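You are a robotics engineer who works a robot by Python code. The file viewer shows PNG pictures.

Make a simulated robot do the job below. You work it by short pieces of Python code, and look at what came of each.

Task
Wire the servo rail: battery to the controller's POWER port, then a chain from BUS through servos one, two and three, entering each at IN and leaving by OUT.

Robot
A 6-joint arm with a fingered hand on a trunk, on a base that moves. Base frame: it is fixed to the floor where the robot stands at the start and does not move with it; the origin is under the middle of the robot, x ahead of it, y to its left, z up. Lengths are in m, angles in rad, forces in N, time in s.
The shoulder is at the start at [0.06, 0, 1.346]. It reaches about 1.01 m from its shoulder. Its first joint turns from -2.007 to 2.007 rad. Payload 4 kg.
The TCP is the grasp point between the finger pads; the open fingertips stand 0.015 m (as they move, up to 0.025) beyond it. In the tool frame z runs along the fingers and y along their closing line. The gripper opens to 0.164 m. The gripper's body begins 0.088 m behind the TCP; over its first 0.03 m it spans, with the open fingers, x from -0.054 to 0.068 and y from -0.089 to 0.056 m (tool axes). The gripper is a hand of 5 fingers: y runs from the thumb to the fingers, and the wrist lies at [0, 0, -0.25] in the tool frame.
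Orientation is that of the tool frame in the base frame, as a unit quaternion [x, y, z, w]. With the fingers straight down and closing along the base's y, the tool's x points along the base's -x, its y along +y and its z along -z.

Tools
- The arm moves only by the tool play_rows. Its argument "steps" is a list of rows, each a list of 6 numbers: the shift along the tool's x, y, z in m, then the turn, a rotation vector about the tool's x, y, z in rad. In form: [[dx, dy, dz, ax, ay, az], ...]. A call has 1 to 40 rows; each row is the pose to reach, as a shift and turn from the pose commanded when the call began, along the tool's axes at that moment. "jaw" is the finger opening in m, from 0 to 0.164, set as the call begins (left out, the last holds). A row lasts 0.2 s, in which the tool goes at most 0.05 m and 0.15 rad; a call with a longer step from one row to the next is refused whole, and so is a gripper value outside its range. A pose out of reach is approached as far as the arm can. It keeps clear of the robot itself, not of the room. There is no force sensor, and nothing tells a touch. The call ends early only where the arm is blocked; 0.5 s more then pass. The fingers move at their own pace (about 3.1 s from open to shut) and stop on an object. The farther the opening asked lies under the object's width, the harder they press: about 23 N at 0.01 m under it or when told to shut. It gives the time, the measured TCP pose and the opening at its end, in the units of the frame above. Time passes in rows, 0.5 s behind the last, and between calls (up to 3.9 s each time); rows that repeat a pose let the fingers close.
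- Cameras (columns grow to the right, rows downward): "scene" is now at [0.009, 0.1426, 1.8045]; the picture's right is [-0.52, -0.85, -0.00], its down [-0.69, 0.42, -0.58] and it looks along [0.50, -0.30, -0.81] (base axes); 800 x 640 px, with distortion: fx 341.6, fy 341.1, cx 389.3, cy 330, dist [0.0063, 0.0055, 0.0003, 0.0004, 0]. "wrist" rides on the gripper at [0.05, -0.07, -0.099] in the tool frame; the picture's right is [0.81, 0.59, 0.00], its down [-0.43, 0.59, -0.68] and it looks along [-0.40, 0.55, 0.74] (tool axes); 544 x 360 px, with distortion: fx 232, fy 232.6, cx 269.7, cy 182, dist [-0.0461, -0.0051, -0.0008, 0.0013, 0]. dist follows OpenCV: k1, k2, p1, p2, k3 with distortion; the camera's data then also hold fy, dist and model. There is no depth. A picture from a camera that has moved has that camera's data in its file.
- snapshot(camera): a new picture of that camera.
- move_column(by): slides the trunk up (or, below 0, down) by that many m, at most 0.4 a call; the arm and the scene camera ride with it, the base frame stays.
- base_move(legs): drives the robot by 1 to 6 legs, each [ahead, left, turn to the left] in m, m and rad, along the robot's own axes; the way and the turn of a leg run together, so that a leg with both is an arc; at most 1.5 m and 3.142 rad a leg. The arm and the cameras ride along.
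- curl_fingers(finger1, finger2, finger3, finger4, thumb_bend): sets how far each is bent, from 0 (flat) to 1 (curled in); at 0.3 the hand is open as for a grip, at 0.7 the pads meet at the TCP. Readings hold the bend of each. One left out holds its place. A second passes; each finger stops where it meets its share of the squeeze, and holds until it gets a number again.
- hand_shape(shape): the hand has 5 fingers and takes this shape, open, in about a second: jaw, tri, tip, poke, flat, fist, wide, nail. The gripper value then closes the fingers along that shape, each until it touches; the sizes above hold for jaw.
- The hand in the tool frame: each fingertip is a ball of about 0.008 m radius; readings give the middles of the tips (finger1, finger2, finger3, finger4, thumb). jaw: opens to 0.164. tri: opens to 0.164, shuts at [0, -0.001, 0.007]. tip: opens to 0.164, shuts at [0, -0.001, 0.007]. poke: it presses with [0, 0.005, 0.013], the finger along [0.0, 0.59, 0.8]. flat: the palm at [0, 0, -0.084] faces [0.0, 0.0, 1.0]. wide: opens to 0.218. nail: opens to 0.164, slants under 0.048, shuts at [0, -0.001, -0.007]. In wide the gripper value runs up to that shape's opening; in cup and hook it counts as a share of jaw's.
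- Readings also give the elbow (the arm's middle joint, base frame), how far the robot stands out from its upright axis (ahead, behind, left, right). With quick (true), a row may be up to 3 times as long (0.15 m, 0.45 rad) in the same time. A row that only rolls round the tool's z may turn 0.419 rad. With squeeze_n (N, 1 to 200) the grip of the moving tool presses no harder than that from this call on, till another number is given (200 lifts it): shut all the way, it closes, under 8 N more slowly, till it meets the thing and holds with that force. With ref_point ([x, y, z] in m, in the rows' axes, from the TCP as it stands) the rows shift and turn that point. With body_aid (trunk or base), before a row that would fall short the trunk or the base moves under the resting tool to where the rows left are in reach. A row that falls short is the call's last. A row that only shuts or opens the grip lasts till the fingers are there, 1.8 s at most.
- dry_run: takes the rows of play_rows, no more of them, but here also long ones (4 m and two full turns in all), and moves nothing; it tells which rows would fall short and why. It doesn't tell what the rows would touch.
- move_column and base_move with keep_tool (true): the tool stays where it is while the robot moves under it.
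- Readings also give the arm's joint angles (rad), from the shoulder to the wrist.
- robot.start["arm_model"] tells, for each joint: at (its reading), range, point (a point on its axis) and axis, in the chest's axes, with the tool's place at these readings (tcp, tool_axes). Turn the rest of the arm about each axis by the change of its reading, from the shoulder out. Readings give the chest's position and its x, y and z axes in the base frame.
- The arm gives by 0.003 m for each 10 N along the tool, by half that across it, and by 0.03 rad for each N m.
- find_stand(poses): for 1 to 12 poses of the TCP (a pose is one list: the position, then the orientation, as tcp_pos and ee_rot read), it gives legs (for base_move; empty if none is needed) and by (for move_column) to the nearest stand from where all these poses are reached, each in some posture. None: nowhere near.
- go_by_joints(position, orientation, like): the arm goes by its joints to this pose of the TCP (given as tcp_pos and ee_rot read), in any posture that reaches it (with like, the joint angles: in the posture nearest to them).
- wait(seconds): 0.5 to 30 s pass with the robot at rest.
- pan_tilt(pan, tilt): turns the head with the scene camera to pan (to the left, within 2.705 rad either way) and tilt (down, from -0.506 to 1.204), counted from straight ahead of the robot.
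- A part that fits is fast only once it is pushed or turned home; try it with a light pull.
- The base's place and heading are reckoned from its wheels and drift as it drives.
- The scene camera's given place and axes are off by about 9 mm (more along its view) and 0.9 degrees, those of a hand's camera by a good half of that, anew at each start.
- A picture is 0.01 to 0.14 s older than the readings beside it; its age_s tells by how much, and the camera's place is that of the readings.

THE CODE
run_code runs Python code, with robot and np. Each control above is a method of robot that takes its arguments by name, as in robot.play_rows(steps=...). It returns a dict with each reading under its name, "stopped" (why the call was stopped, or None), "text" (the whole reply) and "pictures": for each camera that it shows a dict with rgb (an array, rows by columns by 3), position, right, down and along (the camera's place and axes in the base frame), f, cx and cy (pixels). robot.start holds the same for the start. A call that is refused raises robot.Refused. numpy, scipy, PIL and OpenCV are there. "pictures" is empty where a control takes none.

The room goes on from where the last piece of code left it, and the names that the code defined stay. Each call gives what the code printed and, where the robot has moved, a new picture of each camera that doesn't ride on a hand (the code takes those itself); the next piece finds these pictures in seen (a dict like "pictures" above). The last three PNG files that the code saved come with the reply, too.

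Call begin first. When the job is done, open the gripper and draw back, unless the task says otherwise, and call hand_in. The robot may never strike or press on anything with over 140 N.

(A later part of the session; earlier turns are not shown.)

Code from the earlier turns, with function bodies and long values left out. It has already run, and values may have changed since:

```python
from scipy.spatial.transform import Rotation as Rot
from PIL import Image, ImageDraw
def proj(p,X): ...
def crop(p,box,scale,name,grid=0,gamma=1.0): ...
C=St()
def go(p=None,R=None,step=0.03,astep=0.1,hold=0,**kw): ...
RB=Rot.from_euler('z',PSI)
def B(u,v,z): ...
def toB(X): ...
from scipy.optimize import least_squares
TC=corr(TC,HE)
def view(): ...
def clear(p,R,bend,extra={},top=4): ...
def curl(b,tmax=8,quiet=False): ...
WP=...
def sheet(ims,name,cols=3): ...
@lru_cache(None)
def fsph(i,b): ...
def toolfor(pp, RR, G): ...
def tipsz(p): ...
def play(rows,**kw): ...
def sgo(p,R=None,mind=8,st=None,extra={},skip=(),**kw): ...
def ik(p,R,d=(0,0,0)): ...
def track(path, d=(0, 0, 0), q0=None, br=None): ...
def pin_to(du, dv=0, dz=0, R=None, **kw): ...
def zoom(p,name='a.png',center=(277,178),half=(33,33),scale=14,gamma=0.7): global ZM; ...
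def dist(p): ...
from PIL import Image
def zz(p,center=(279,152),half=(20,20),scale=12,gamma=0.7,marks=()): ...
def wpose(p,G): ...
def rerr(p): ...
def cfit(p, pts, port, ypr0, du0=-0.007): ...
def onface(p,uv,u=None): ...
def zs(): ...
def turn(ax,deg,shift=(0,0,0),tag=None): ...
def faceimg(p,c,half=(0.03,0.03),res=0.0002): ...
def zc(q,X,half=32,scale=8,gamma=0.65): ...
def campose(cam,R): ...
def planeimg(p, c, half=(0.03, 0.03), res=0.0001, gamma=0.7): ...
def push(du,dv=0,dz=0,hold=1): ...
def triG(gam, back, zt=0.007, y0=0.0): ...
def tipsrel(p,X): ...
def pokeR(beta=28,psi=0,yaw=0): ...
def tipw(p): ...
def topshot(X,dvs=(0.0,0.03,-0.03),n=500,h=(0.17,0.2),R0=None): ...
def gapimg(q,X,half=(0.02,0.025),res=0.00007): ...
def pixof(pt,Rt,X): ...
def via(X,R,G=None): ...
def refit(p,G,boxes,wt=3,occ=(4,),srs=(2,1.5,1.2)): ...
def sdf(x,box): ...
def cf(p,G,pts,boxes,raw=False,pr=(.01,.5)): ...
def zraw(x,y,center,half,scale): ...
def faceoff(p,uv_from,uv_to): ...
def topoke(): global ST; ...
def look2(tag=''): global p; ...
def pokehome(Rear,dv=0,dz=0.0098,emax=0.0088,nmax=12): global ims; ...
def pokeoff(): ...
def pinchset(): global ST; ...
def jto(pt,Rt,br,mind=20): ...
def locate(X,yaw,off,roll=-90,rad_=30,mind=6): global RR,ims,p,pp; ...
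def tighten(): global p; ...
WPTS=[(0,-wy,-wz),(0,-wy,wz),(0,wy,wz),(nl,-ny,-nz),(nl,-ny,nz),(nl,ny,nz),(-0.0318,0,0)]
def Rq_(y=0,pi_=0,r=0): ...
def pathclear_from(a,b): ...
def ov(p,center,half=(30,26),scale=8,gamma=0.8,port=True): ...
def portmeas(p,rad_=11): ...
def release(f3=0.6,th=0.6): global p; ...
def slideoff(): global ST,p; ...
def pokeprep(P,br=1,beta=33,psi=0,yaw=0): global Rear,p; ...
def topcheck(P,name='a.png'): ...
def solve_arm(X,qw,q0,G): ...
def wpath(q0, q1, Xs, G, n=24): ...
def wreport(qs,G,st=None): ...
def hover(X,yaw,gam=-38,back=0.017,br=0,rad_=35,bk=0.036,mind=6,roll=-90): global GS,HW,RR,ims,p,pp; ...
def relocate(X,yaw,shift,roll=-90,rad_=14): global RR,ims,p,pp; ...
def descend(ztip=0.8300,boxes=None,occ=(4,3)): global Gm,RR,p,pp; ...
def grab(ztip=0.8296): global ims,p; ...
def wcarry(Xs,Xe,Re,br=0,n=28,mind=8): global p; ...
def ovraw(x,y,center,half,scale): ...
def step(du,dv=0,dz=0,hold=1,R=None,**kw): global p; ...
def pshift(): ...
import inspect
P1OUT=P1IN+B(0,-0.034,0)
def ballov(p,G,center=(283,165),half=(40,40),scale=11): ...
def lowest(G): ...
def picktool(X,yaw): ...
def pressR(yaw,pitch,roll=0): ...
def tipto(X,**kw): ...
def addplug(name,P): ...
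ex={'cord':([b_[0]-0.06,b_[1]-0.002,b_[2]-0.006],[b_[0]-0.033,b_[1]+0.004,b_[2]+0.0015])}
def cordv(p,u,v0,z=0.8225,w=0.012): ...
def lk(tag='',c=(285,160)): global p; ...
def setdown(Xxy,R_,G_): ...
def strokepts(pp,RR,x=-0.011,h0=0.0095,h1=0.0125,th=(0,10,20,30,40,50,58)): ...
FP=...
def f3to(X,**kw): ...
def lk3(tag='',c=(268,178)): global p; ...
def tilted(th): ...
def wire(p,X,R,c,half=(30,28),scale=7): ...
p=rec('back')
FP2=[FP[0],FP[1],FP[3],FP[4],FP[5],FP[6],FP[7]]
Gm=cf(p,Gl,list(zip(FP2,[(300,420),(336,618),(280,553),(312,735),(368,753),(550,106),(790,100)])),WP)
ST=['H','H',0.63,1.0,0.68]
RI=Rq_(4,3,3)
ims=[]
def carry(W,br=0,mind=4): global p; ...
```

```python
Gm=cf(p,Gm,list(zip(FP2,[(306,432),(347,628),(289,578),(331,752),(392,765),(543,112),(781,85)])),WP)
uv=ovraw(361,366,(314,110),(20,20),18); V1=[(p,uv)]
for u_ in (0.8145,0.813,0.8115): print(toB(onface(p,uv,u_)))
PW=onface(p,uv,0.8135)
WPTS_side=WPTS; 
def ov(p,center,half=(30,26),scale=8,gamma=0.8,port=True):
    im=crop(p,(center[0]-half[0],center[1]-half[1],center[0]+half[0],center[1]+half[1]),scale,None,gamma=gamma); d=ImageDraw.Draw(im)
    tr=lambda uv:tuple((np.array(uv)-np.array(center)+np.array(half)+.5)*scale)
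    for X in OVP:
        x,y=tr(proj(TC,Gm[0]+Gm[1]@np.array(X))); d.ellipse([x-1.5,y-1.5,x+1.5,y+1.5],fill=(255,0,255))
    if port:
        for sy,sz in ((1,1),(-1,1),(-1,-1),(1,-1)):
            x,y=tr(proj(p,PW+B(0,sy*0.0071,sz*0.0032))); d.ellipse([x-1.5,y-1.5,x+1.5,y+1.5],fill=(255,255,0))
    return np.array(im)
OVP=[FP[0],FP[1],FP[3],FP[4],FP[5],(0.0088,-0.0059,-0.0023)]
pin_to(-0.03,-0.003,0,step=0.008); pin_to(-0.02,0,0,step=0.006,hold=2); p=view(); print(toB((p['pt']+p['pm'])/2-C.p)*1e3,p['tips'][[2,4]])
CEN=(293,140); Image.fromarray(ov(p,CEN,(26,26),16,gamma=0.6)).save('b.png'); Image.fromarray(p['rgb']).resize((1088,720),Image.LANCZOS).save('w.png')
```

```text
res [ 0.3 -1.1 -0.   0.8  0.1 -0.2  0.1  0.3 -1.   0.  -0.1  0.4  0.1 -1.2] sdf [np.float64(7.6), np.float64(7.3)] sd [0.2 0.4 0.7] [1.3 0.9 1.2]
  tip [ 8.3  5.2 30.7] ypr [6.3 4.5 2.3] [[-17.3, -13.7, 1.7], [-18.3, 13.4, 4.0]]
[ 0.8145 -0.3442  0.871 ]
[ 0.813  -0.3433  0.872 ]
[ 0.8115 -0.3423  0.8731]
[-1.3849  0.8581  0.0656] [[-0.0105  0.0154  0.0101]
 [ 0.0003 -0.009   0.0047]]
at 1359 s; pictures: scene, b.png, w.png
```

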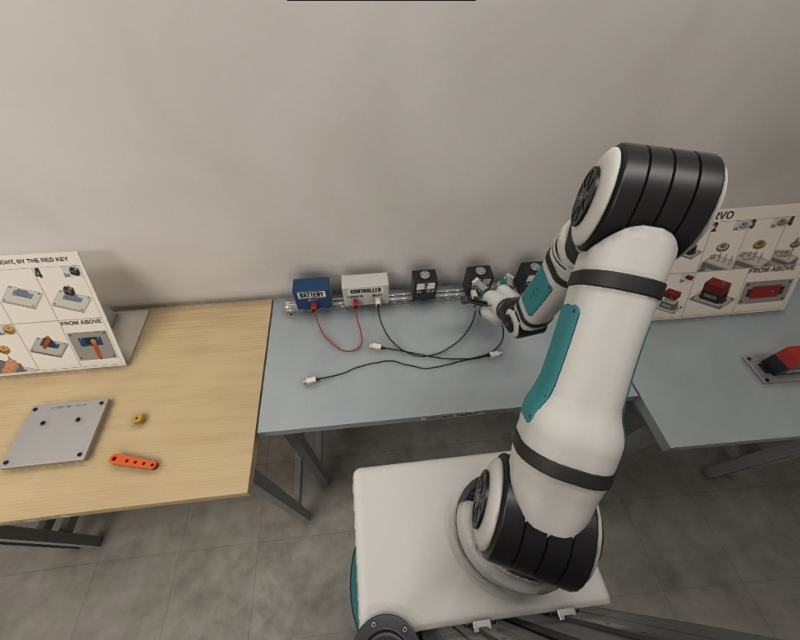

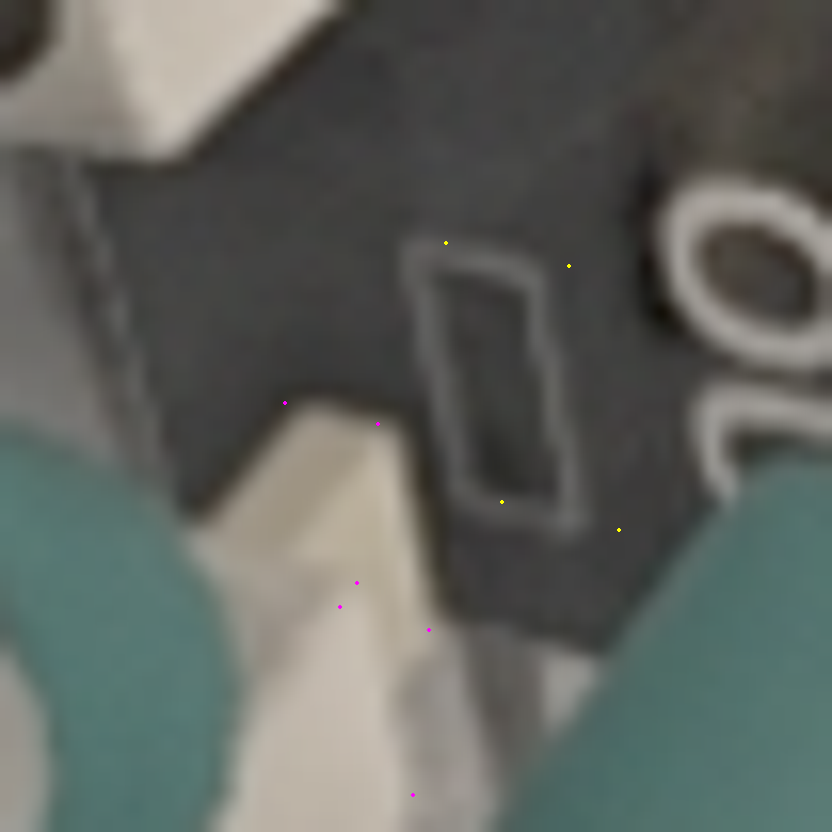

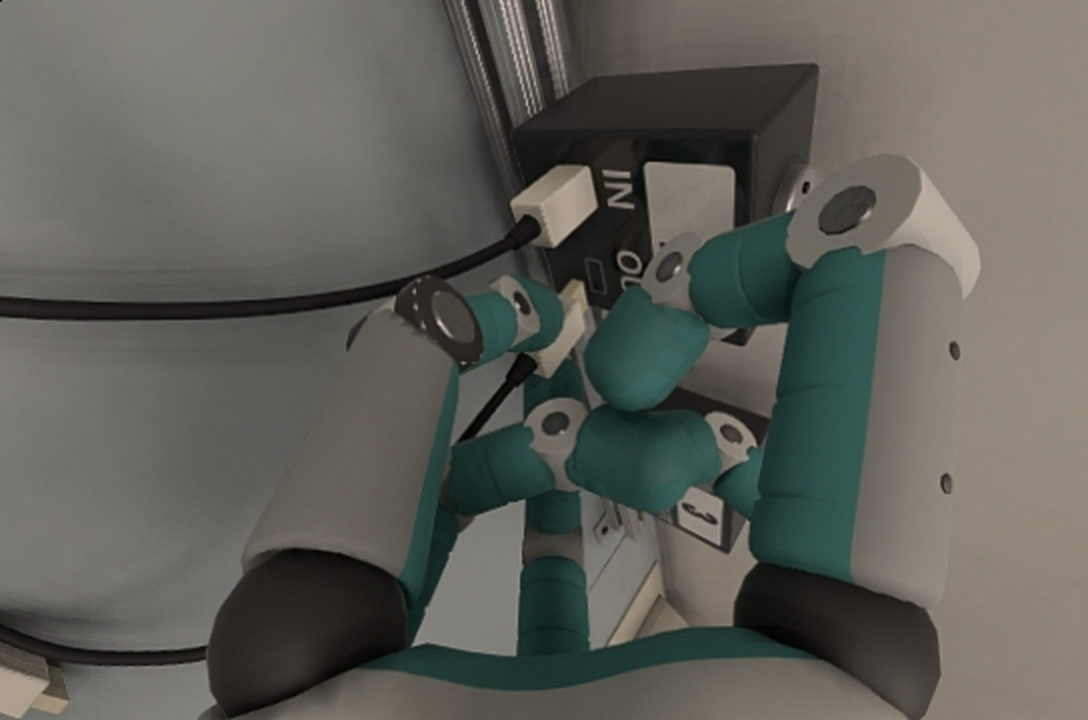

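```python
def repivot(G,uv,Xp=(0.0088,0,0)):
    T=p['tips'][[2,4]]; m=T.mean(0); ax=G[1][:,np.argmax(np.abs(G[1].T@(T[1]-T[0])))]
    def pose(x): R=Rot.from_rotvec(ax*x[0]+np.cross(ax,G[1][:,0])*x[2]); return (m+R.apply(G[0]-m)+G[1][:,0]*x[1],R.as_matrix()@G[1])
    def f(x): g=pose(x); return np.r_[(proj(TC,g[0]+g[1]@np.array(Xp))-uv)/0.2,x[0]/0.1,x[1]/0.001,x[2]/0.015]
    x=least_squares(f,np.zeros(3),x_scale=[.01,.001,.01]).x; print('pivot %.1f deg slide %.1f mm other %.1f'%(np.degrees(x[0]),x[1]*1e3,np.degrees(x[2]))); return pose(x)
Gm=repivot(Gm,ovraw(375.5,511,CEN,(26,26),16))
uv=ovraw(496,387,CEN,(26,26),16); V1.append((p,uv)); Pn=onface(p,uv,0.8135); print(toB(Pn),toB(PW))
PW=(Pn*0.6+PW*0.4); pref=p; SHP=np.array([0.004,0.0059,0.0023]); CEN=(290,146); ims=[]
step(-15); step(-12.5,hold=2)
Image.fromarray(ov(p,CEN,(20,20),20,gamma=0.6)).save('b.png')
```

```text
pivot -1.1 deg slide 0.5 mm other -0.2
[ 0.8135 -0.3439  0.8695] [ 0.8135 -0.3436  0.8717]
(-15, 0, 0) err [-1.5  0.1 -0.2] tips [[-10.5, 15.4, 10.1], [0.3, -9.0, 4.7]] shift [0.2 0.2]
(-12.5, 0, 0) err [-0.9  1.1 -0.6] tips [[-10.5, 15.4, 10.1], [0.3, -9.0, 4.7]] shift [0.4 0.2]
at 1361 s; pictures: scene, b.png
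```

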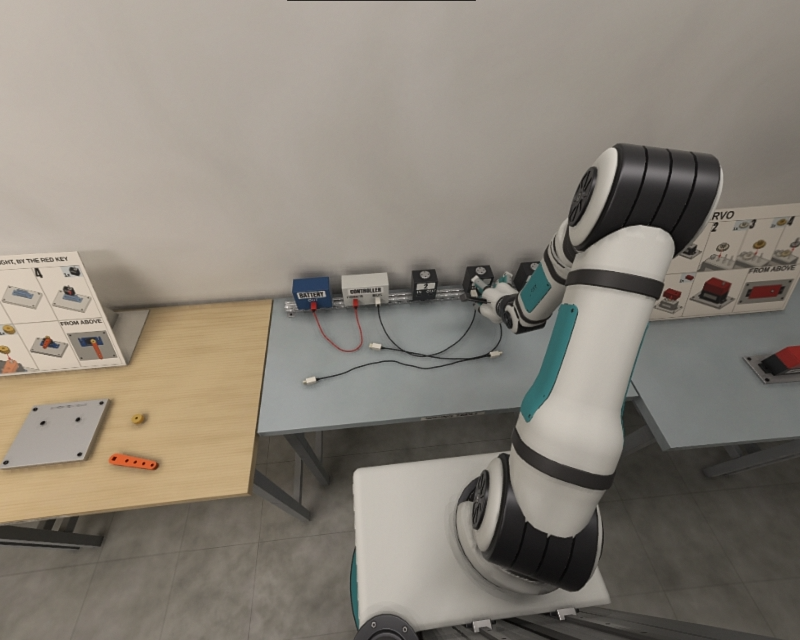

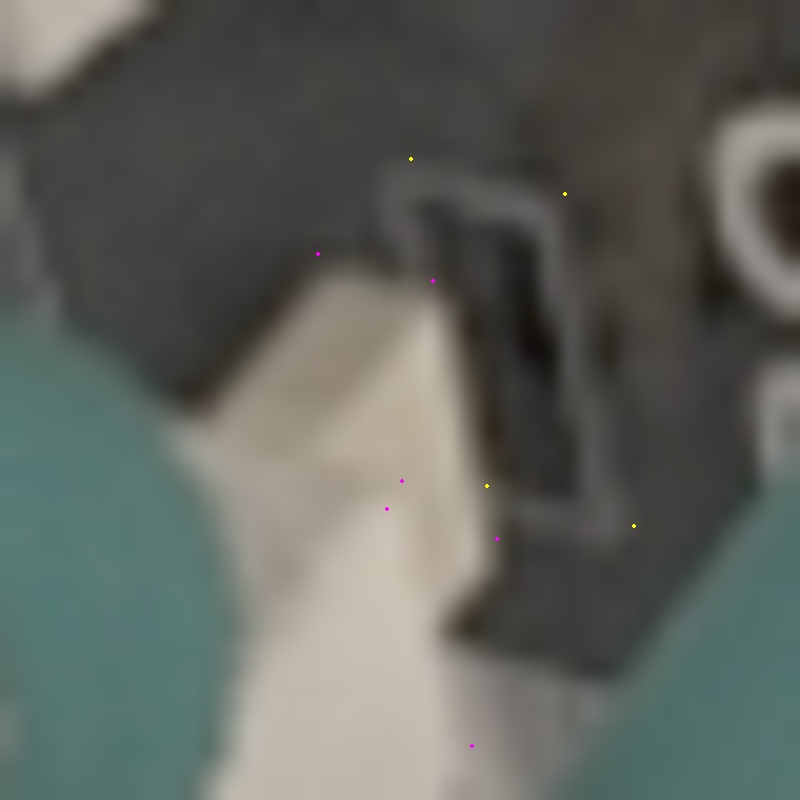

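```python
pref=p; SHP=np.array([-0.03,0,0]); ims=[]
step(-10.5,-0.5,0.4); step(-9,-0.5,0.4)
Image.fromarray(ov(p,CEN,(20,20),20,gamma=0.6,port=False)).save('b.png'); sheet(ims,'a.png',2)
```

```text
(-10.5, -0.5, 0.4) err [-1.3  0.3  0.1] tips [[-10.5, 15.4, 10.1], [0.3, -9.0, 4.7]] shift [0. 0.]
(-9, -0.5, 0.4) err [-0.6  0.8 -0.8] tips [[-10.5, 15.4, 10.1], [0.3, -9.0, 4.7]] shift [ 0.  -0.2]
at 1362 s; pictures: scene, b.png, a.png
```

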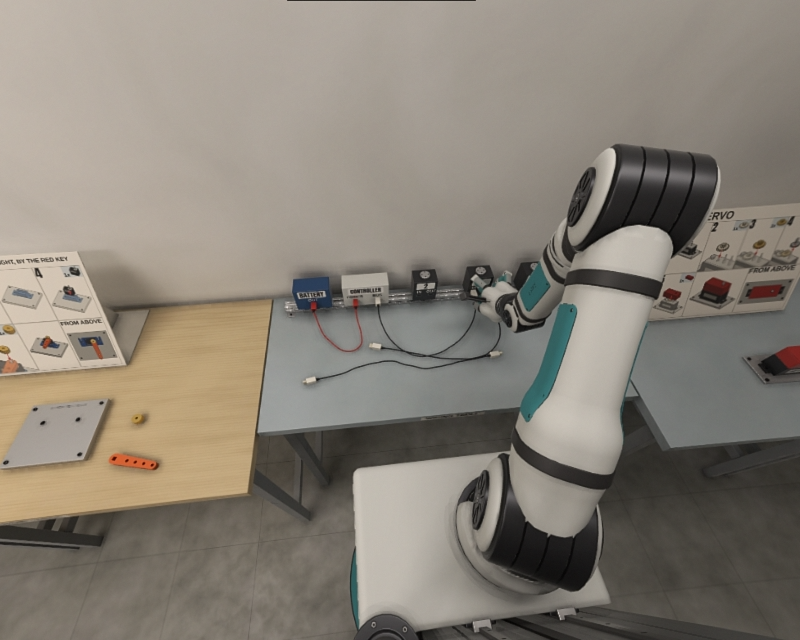

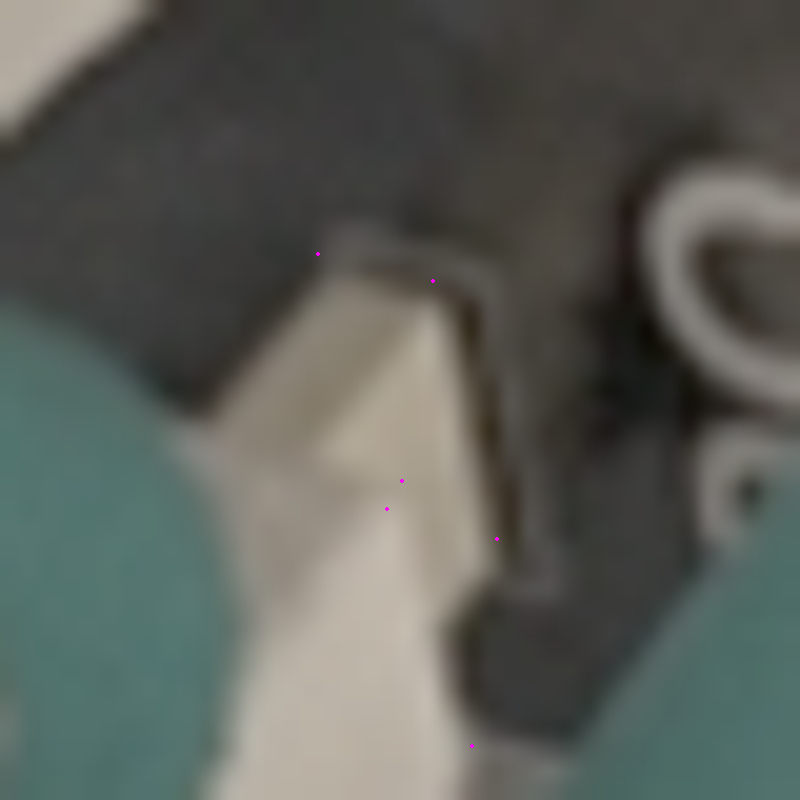

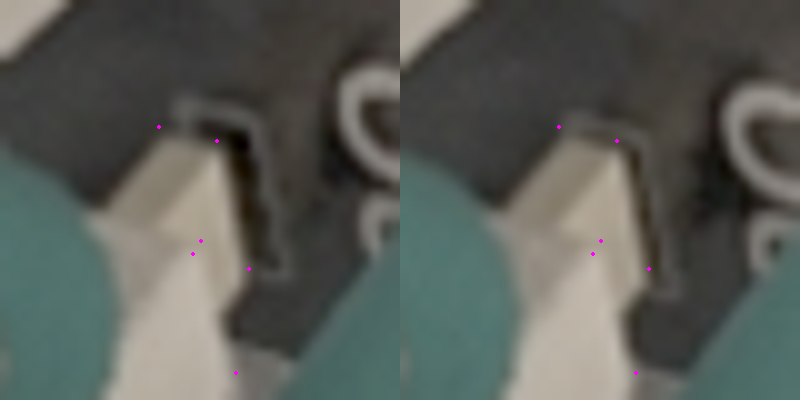

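```python
ims=[]
e=step(-7.8,-0.7,0.8); s=pshift()
if np.hypot(*s)<0.7: e=step(-6.6,-0.7,0.8)
Image.fromarray(ov(p,CEN,(20,20),20,gamma=0.6,port=False)).save('b.png'); sheet(ims,'a.png',2)
```

```text
(-7.8, -0.7, 0.8) err [-1.8  0.8  0.1] tips [[-10.5, 15.4, 10.1], [0.3, -9.0, 4.7]] shift [0.  0.2]
(-6.6, -0.7, 0.8) err [-1.6  0.4  0.4] tips [[-10.5, 15.4, 10.1], [0.3, -9.0, 4.7]] shift [-0.4  1.2]
at 1363 s; pictures: scene, b.png, a.png
```

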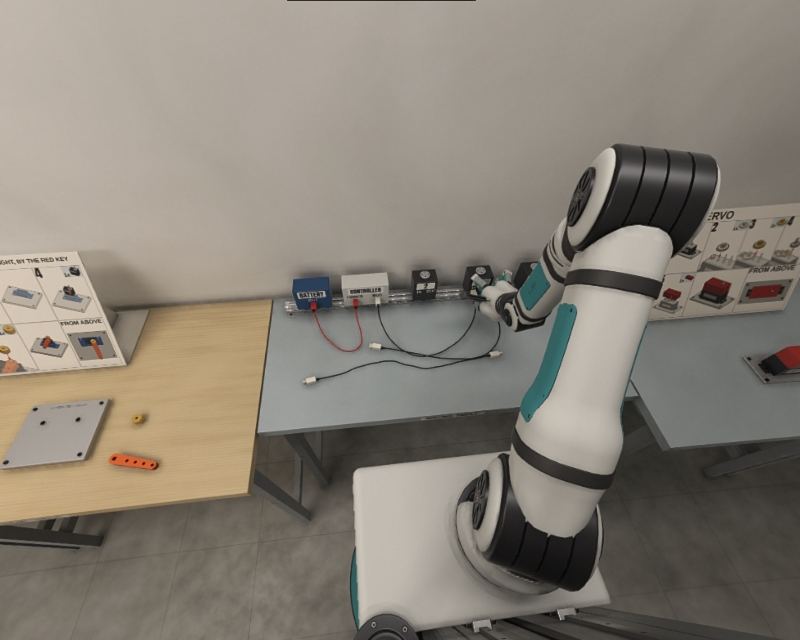

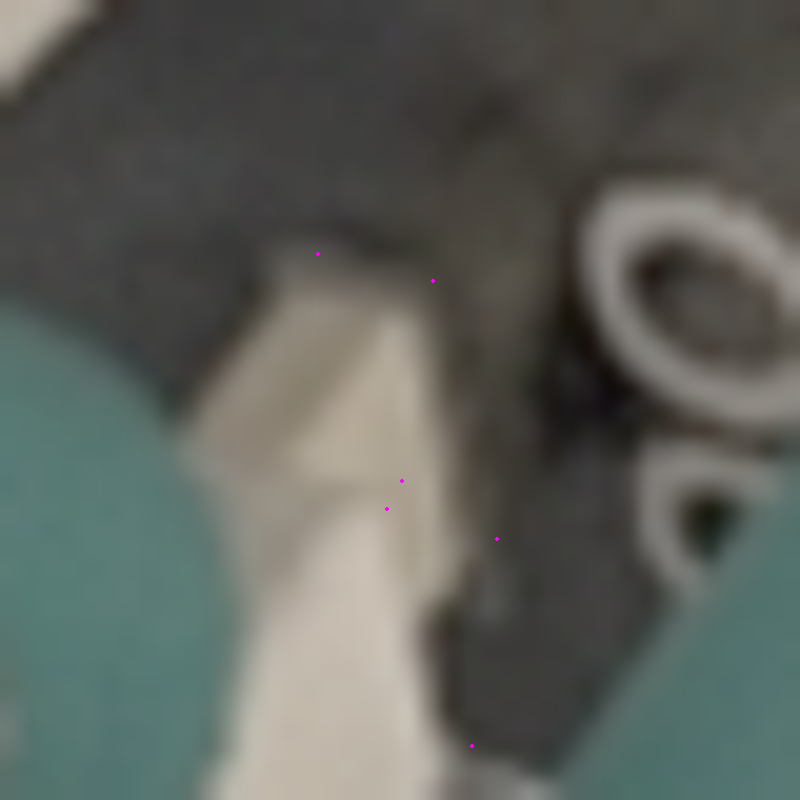

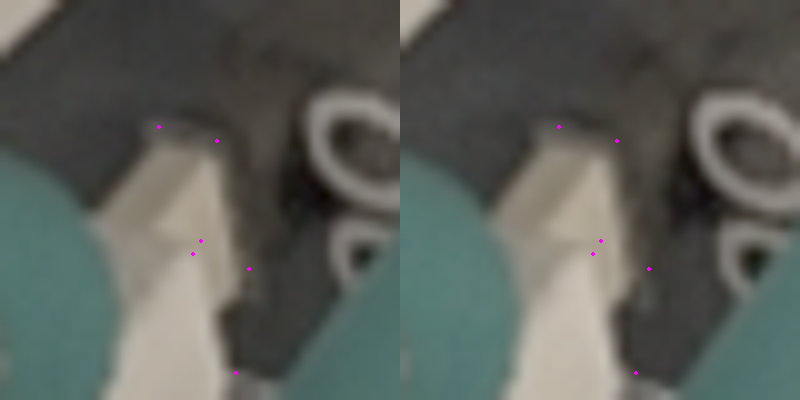

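```python
ims=[]
e=step(-5.4,-0.7,0.9); s=pshift()
if np.hypot(*s)<2: e=step(-4.2,-0.7,0.9)
Image.fromarray(ov(p,(280,160),(36,36),12,gamma=0.7,port=False)).save('b.png'); sheet(ims,'a.png',2)
```

```text
(-5.4, -0.7, 0.9) err [-1.   0.7  0.5] tips [[-10.5, 15.4, 10.1], [0.3, -9.0, 4.7]] shift [-1.8  2.2]
at 1363 s; pictures: scene, b.png, a.png
```

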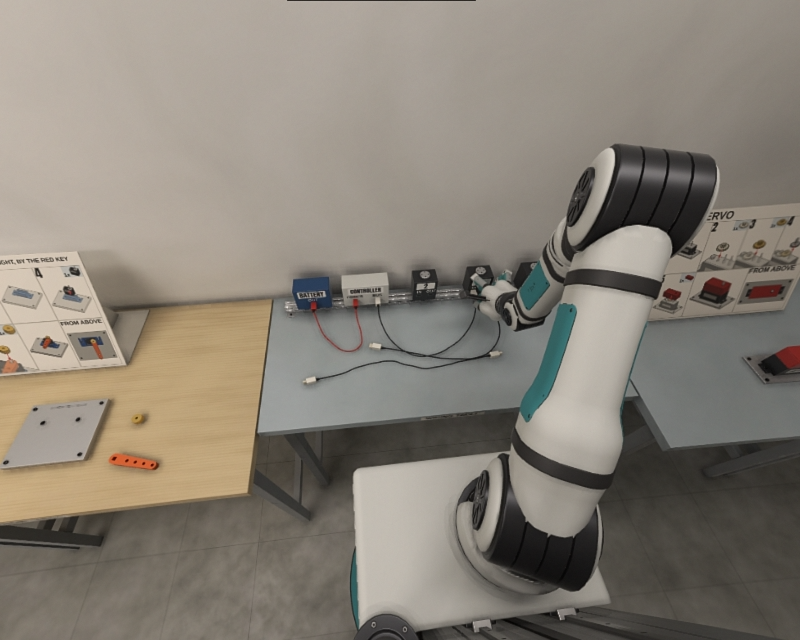

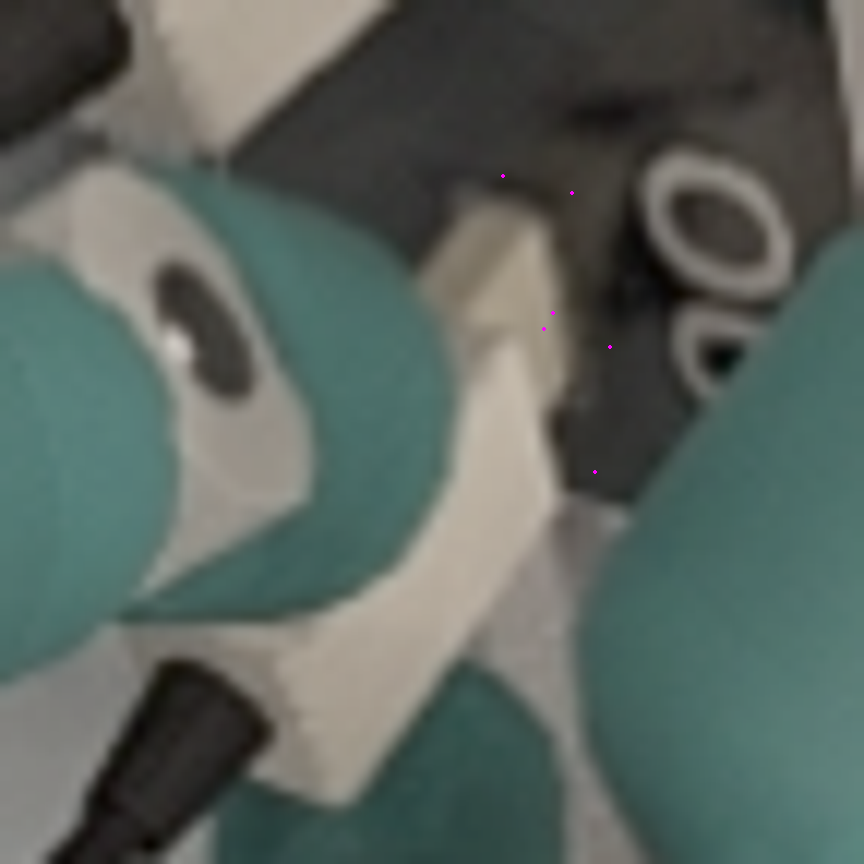

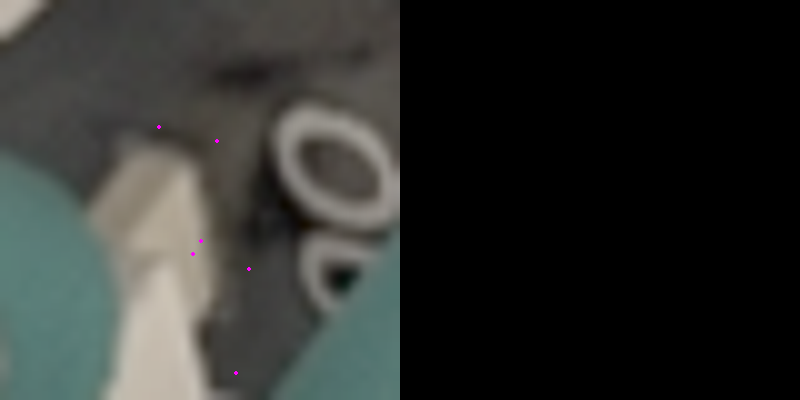

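```python
step(-14,-0.7,0.9); pin_to(-0.035,-0.008,0,step=0.008); ims=[]
p=view(); carry([(B(0.765,-0.368,0.8365),Rq_(15,0,0))],mind=2)
def zim(): return np.array(Image.fromarray(zz(p,center=(280,162),half=(36,36),scale=6,gamma=0.8)).rotate(180))
ims=[zim()]
play([(C.p,C.R)],squeeze_n=20); C.r=robot.curl_fingers(finger3=0.73); C.r=robot.wait(seconds=1.0); p=view(); print(C.r['bend'],p['tips'][[2,4]]*1e3,dist(p)); ims.append(zim())
sheet(ims,'a.png',2)
```

```text
(-14, -0.7, 0.9) err [-1.   0.7 -0.4] tips [[-9.7, 16.1, 9.1], [0.3, -9.0, 4.7]] shift [-1.8  2.6]
start [ 0.45  0.67  0.    2.19  2.6   0.62 -1.78] end [ 0.59  0.81  0.    2.12  2.31  0.78 -1.83] margins [1.36 0.98 0.38 0.26 0.63 1.17] min|q6| 0.62
[(9.4, 'thumb_bend.2', 'bench')]
carry [[-0.0097, 0.0161, 0.0091], [0.0003, -0.009, 0.0047]]
[0.75, 0.75, 0.64, 1.0, 0.68] [[-9.4 14.3  8. ]
 [ 0.  -9.4  3.8]] 25.83969814065172
at 1369 s; pictures: scene, a.png
```

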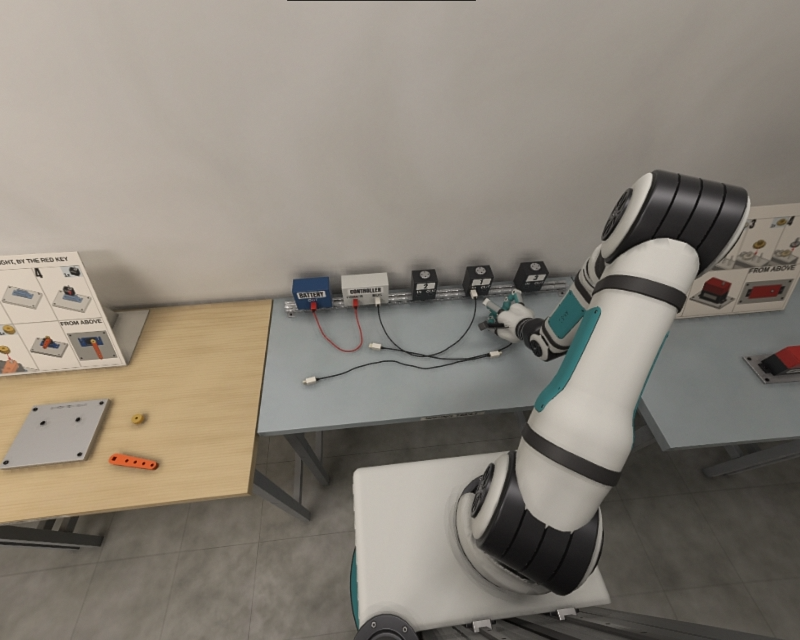

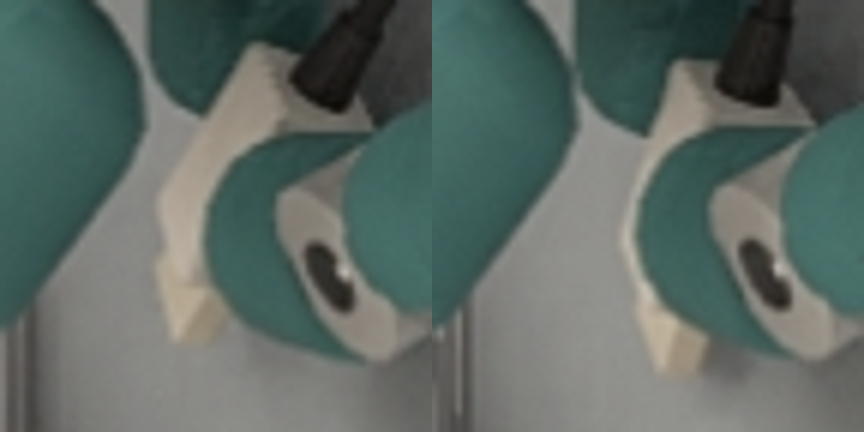

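```python
print(tipsz(p)); ims=[]
go(C.p+[0,0,-0.0095],step=0.003,hold=2); p=view(); print(tipsz(p),p['tips'][[2,4]]*1e3,toB((p['pt']+p['pm'])/2-C.p)*1e3); ims.append(zim())
play([(C.p,C.R)],squeeze_n=32); C.r=robot.curl_fingers(finger3=0.75); C.r=robot.wait(seconds=1.0); p=view(); print(C.r['bend'],p['tips'][[2,4]]*1e3,dist(p)); ims.append(zim())
go(C.p+[0,0,0.008],step=0.004,hold=2); p=view(); print(C.r['bend'],p['tips'][[2,4]]*1e3,dist(p)); ims.append(zim())
sheet(ims,'a.png',3)
```

```text
[0.839 0.84 ]
[0.8313 0.8325] [[-7.9 14.   8.3]
 [ 0.8 -9.3  3. ]] [-1.6907 -0.2498 -0.1139]
[0.75, 0.75, 0.66, 1.0, 0.68] [[-5.7 13.4  7.5]
 [ 0.  -9.8  4.4]] 24.09024698918631
[0.75, 0.75, 0.66, 1.0, 0.68] [[-5.7 13.4  7.5]
 [ 0.  -9.8  4.4]] 24.09024698918631
at 1374 s; pictures: scene, a.png
```

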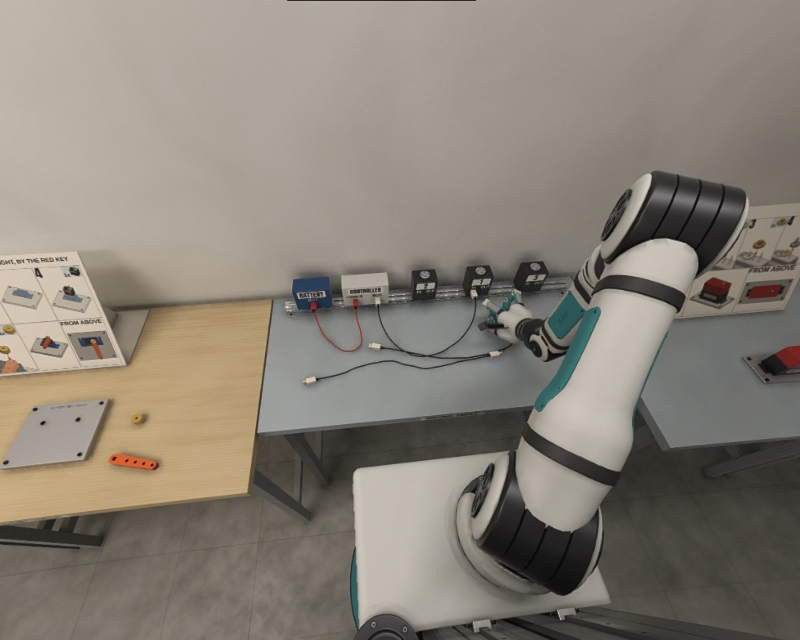

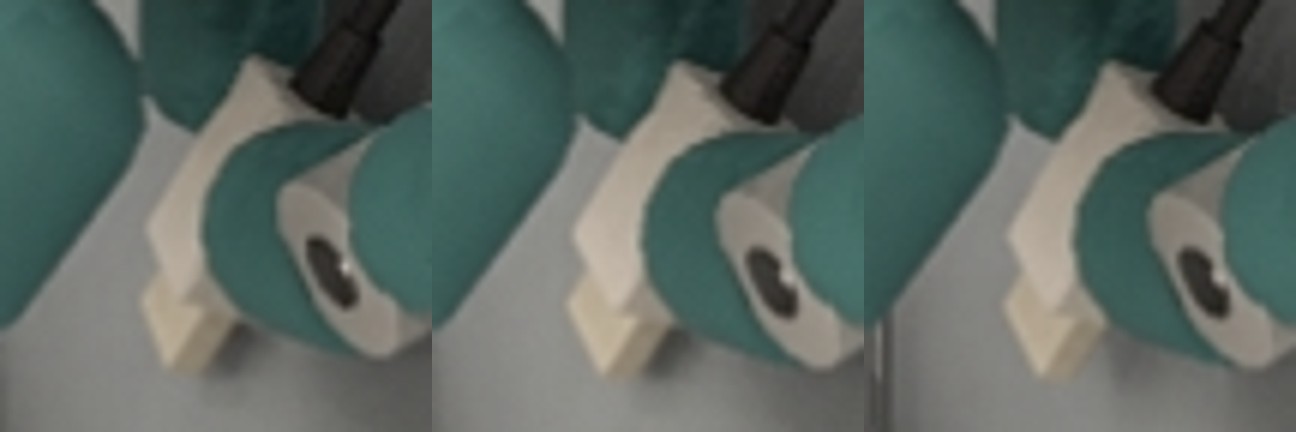

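```python
C.r=robot.wait(seconds=2); p=view(); print(p['tips'][[2,4]]*1e3); zoom(p,'a.png',center=(280,162),half=(36,36),scale=13,gamma=0.9)
```

```text
[[-5.7 13.4  7.5]
 [ 0.  -9.8  4.4]]
at 1376 s; pictures: scene, a.png
```

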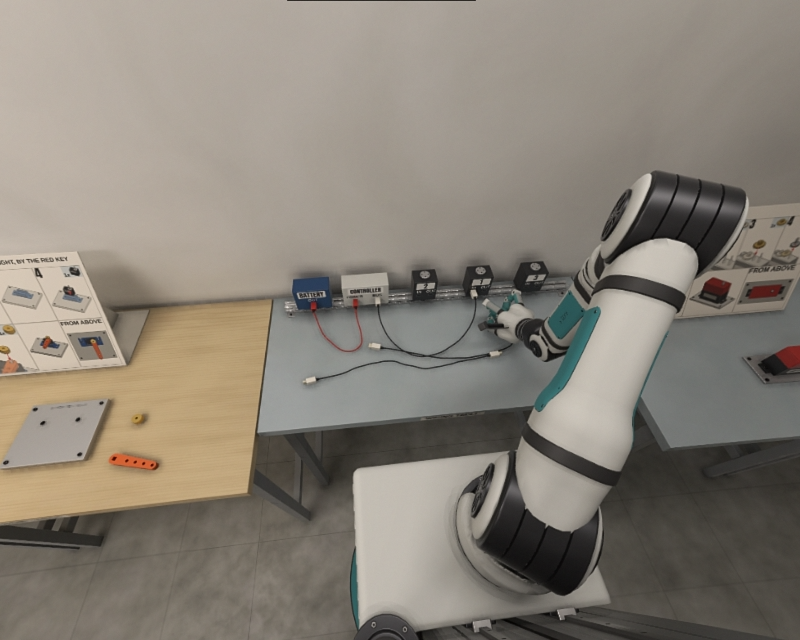

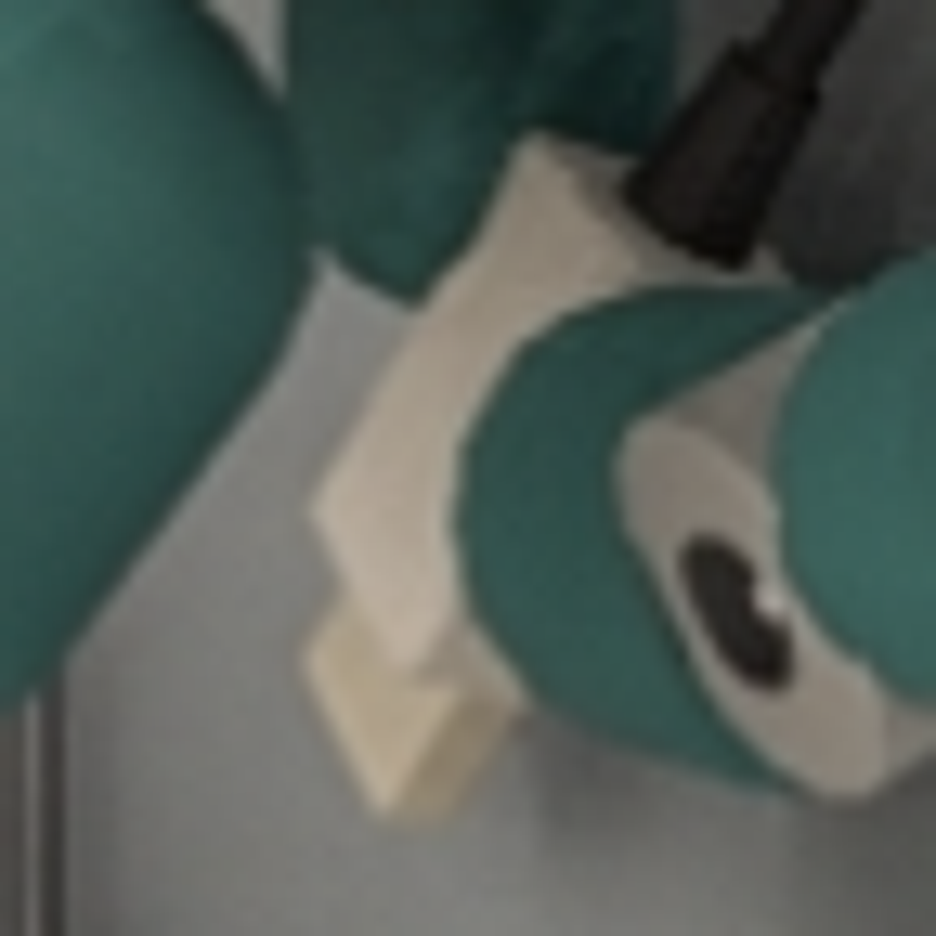

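```python
Gm=cf(p,Gm,list(zip(FP2,[(308,512),(407,690),(298,660),(378,820),(440,828),(530,130),(783,68)])),WP)
print(Gm[0]*1e3,Gm[1].round(2)); ST=['H','H',0.66,1.0,0.68]
for R_ in ((0,0,0),(2,2,0),(4,3,3)):
    t=toolfor(PW+B(-0.0045,0,0),Rq_(*R_),Gm); print(R_,ik(*t)[0][[4,5,6]].round(2),clear(*t,ST,extra=ex,top=4))
```

```text
res [ 0.2 -0.3  0.5  1.2  0.3 -0.2 -0.3  0.2 -1.1  0.1 -0.4  0.2  0.3 -1.5] sdf [np.float64(6.1), np.float64(5.7)] sd [0.3 0.4 0.6] [1.5 1.2 1.7]
  tip [ 9.9 -0.2 29.2] ypr [23.9  0.9 -7.2] [[-18.1, -12.2, 4.4], [-16.3, 11.8, 5.2]]
[ 4.3035  0.0552 22.2346] [[ 0.63  0.16  0.76]
 [-0.03 -0.97  0.23]
 [ 0.78 -0.16 -0.61]]
(0, 0, 0) [ 2.97  0.63 -1.8 ] [(-5.4, 'thumb_bend.2', 'p_1in'), (-4.1, 'thumb_bend.2', 'b_1in'), (-1.6, 'thumb_bend.1', 'cord'), (9.3, 'finger1.1', 's1')]
(2, 2, 0) [ 2.9   0.58 -1.78] [(-4.5, 'thumb_bend.2', 'p_1in'), (-3.0, 'thumb_bend.2', 'b_1in'), (-0.8, 'thumb_bend.2', 'cord'), (8.5, 'finger1.1', 's1')]
(4, 3, 3) [ 2.73  0.54 -1.63] [(-3.0, 'thumb_bend.2', 'p_1in'), (-0.7, 'thumb_bend.2', 'b_1in'), (1.2, 'thumb_bend.2', 'cord'), (8.8, 'finger1.1', 's1')]
at 1376 s; pictures: none, as the robot has not moved
```

```python
go(C.p+[0,0,-0.0075],step=0.003,hold=1); Xn=C.p+C.R.apply(Gm[0]); Xn[2]=0.827; yn=(RB.inv()*C.R*Rot.from_matrix(Gm[1])).as_euler('ZYX',degrees=True)[0]
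play([(C.p,C.R)],squeeze_n=12); curl([None,None,0.57,None,None]); ST=['H','H',0.6,1.0,0.68]
go(C.p+B(0,0.002,0.022),step=0.006); curl([None,None,None,None,0.65],quiet=True); curl([None,None,0.6,None,0.68])
DY=12; DR=0
hover(Xn,yn,back=0.018,br=0,roll=0,rad_=14)
```

```text
t 1383.3 bend [0.75, 0.75, 0.57, 1.0, 0.68] tips [[0.0263, -0.0095, -0.0317], [0.0158, 0.0214, -0.032], [-0.0214, 0.0292, 0.0066], [0.0204, 0.0059, -0.0469], [0.0005, -0.0089, 0.0022]]
t 1387.8 bend [0.75, 0.75, 0.6, 1.0, 0.69] tips [[0.0263, -0.0095, -0.0317], [0.0158, 0.0214, -0.032], [-0.0174, 0.0232, 0.0053], [0.0204, 0.0059, -0.0469], [0.0004, -0.0082, 0.0038]]
eps 7.7 rA 0.0202
rows 11 clearance (29.4, 'thumb_bend.2', 'bench')
[0.759, 0.637, 0.0, 2.058, 1.546, 0.834, -1.546]
fit n 71 rms px 0.34 sd [ 0.2428  0.1477 11.0446]
score 0.78
plug at [ 0.778  -0.3759  0.827 ] yaw,pitch,roll [20.8  0.   0. ]
at 1392 s; pictures: scene, w.png, a.png
```

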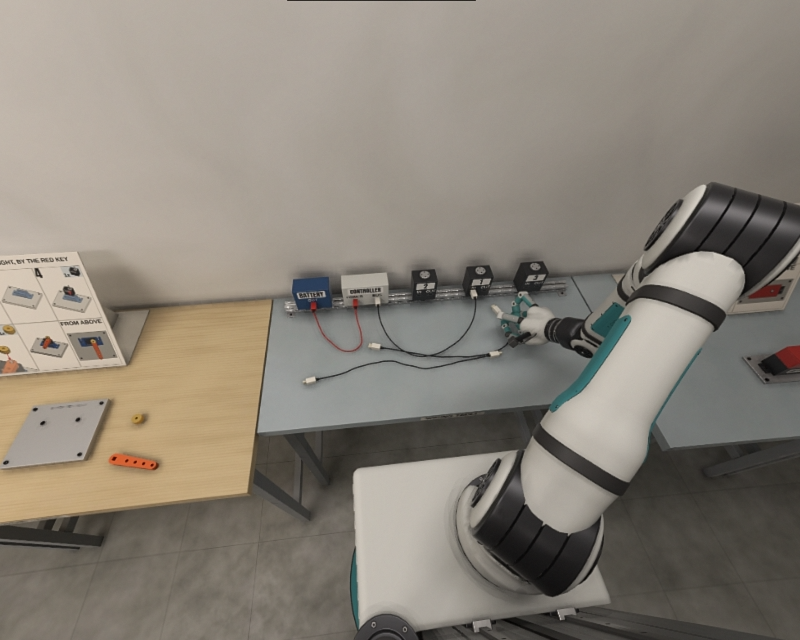

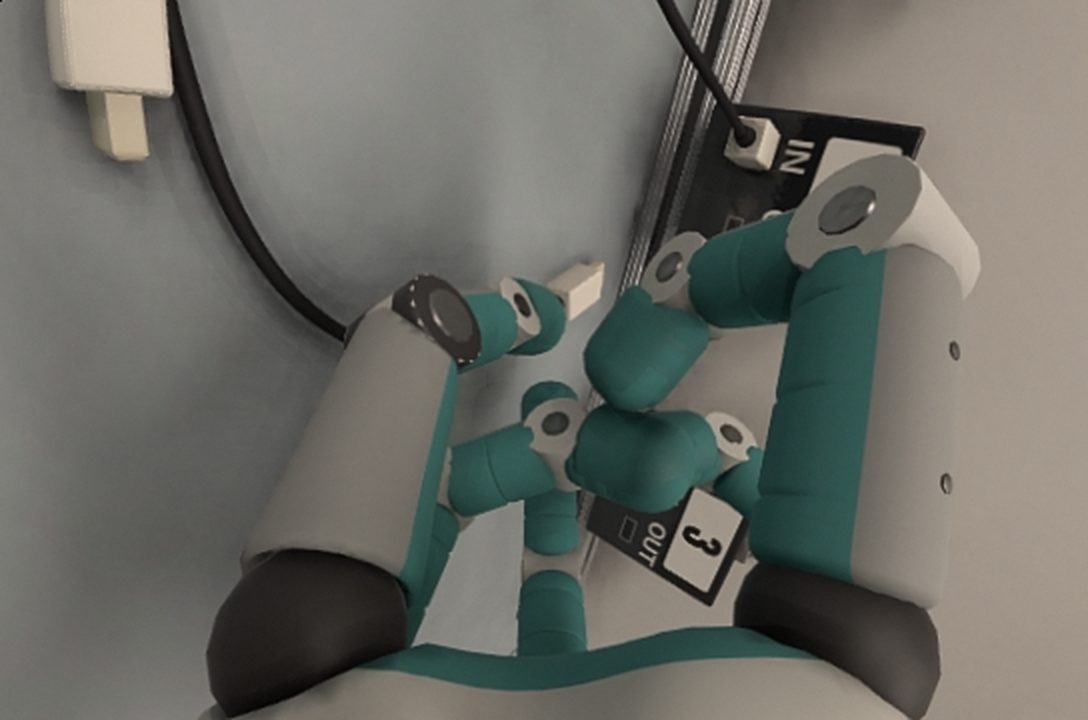

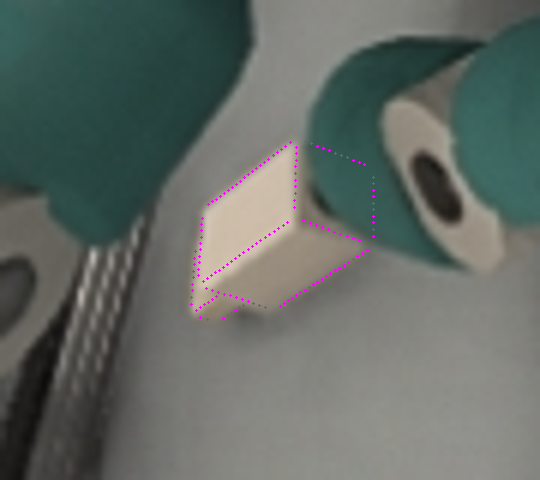

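```python
def grab2(ztip=0.8296,sq=28,b=0.74):
    global p,ims
    ims=[]; p=descend(ztip,WP,(4,3)); ims=[zim()]
    play([(C.p,C.R)],squeeze_n=sq); C.r=robot.curl_fingers(finger3=b); C.r=robot.wait(seconds=0.8); p=view(); print('closed',C.r['bend'],(p['tips'][[2,4]]*1e3).tolist(),dist(p)); ims.append(zim())
    go(C.p+[0,0,0.008],step=0.004,hold=3); p=view(); print('lifted',C.r['bend'],(p['tips'][[2,4]]*1e3).tolist(),dist(p)); ims.append(zim())
    sheet(ims,'b.png',3); zoom(p,'a.png',center=(280,162),half=(36,36),scale=13,gamma=0.9)
grab2()
```

```text
sync [ 0.8 -1.7  0.4] fits [[0.7817, -0.3769, 0.827], [0.7783, -0.3734, 0.827], [0.7783, -0.3763, 0.827]]
plug at [ 0.7791 -0.3756  0.827 ] yaw,pitch,roll [24.2  0.   0. ]
low t 1395.7 err [ 1.  -0.6  0.5] bend [0.75, 0.75, 0.6, 1.0, 0.69] [-0.0174, 0.0232, 0.0053] [0.0004, -0.0082, 0.0038]
tips z [0.8308 0.8308]
[[-17.6, -20.5, 3.1], [-21.1, 15.4, 2.9]]
closed [0.75, 0.75, 0.65, 1.0, 0.7] [[-9.2, 14.7, 9.1], [0.5, -10.8, 6.8999999999999995]] 27.371152697685204
lifted [0.75, 0.75, 0.61, 1.0, 0.71] [[-13.100000000000001, 17.6, 11.2], [-0.5, -3.3, 2.1]] 26.045729016481765
at 1399 s; pictures: scene, b.png, a.png
```

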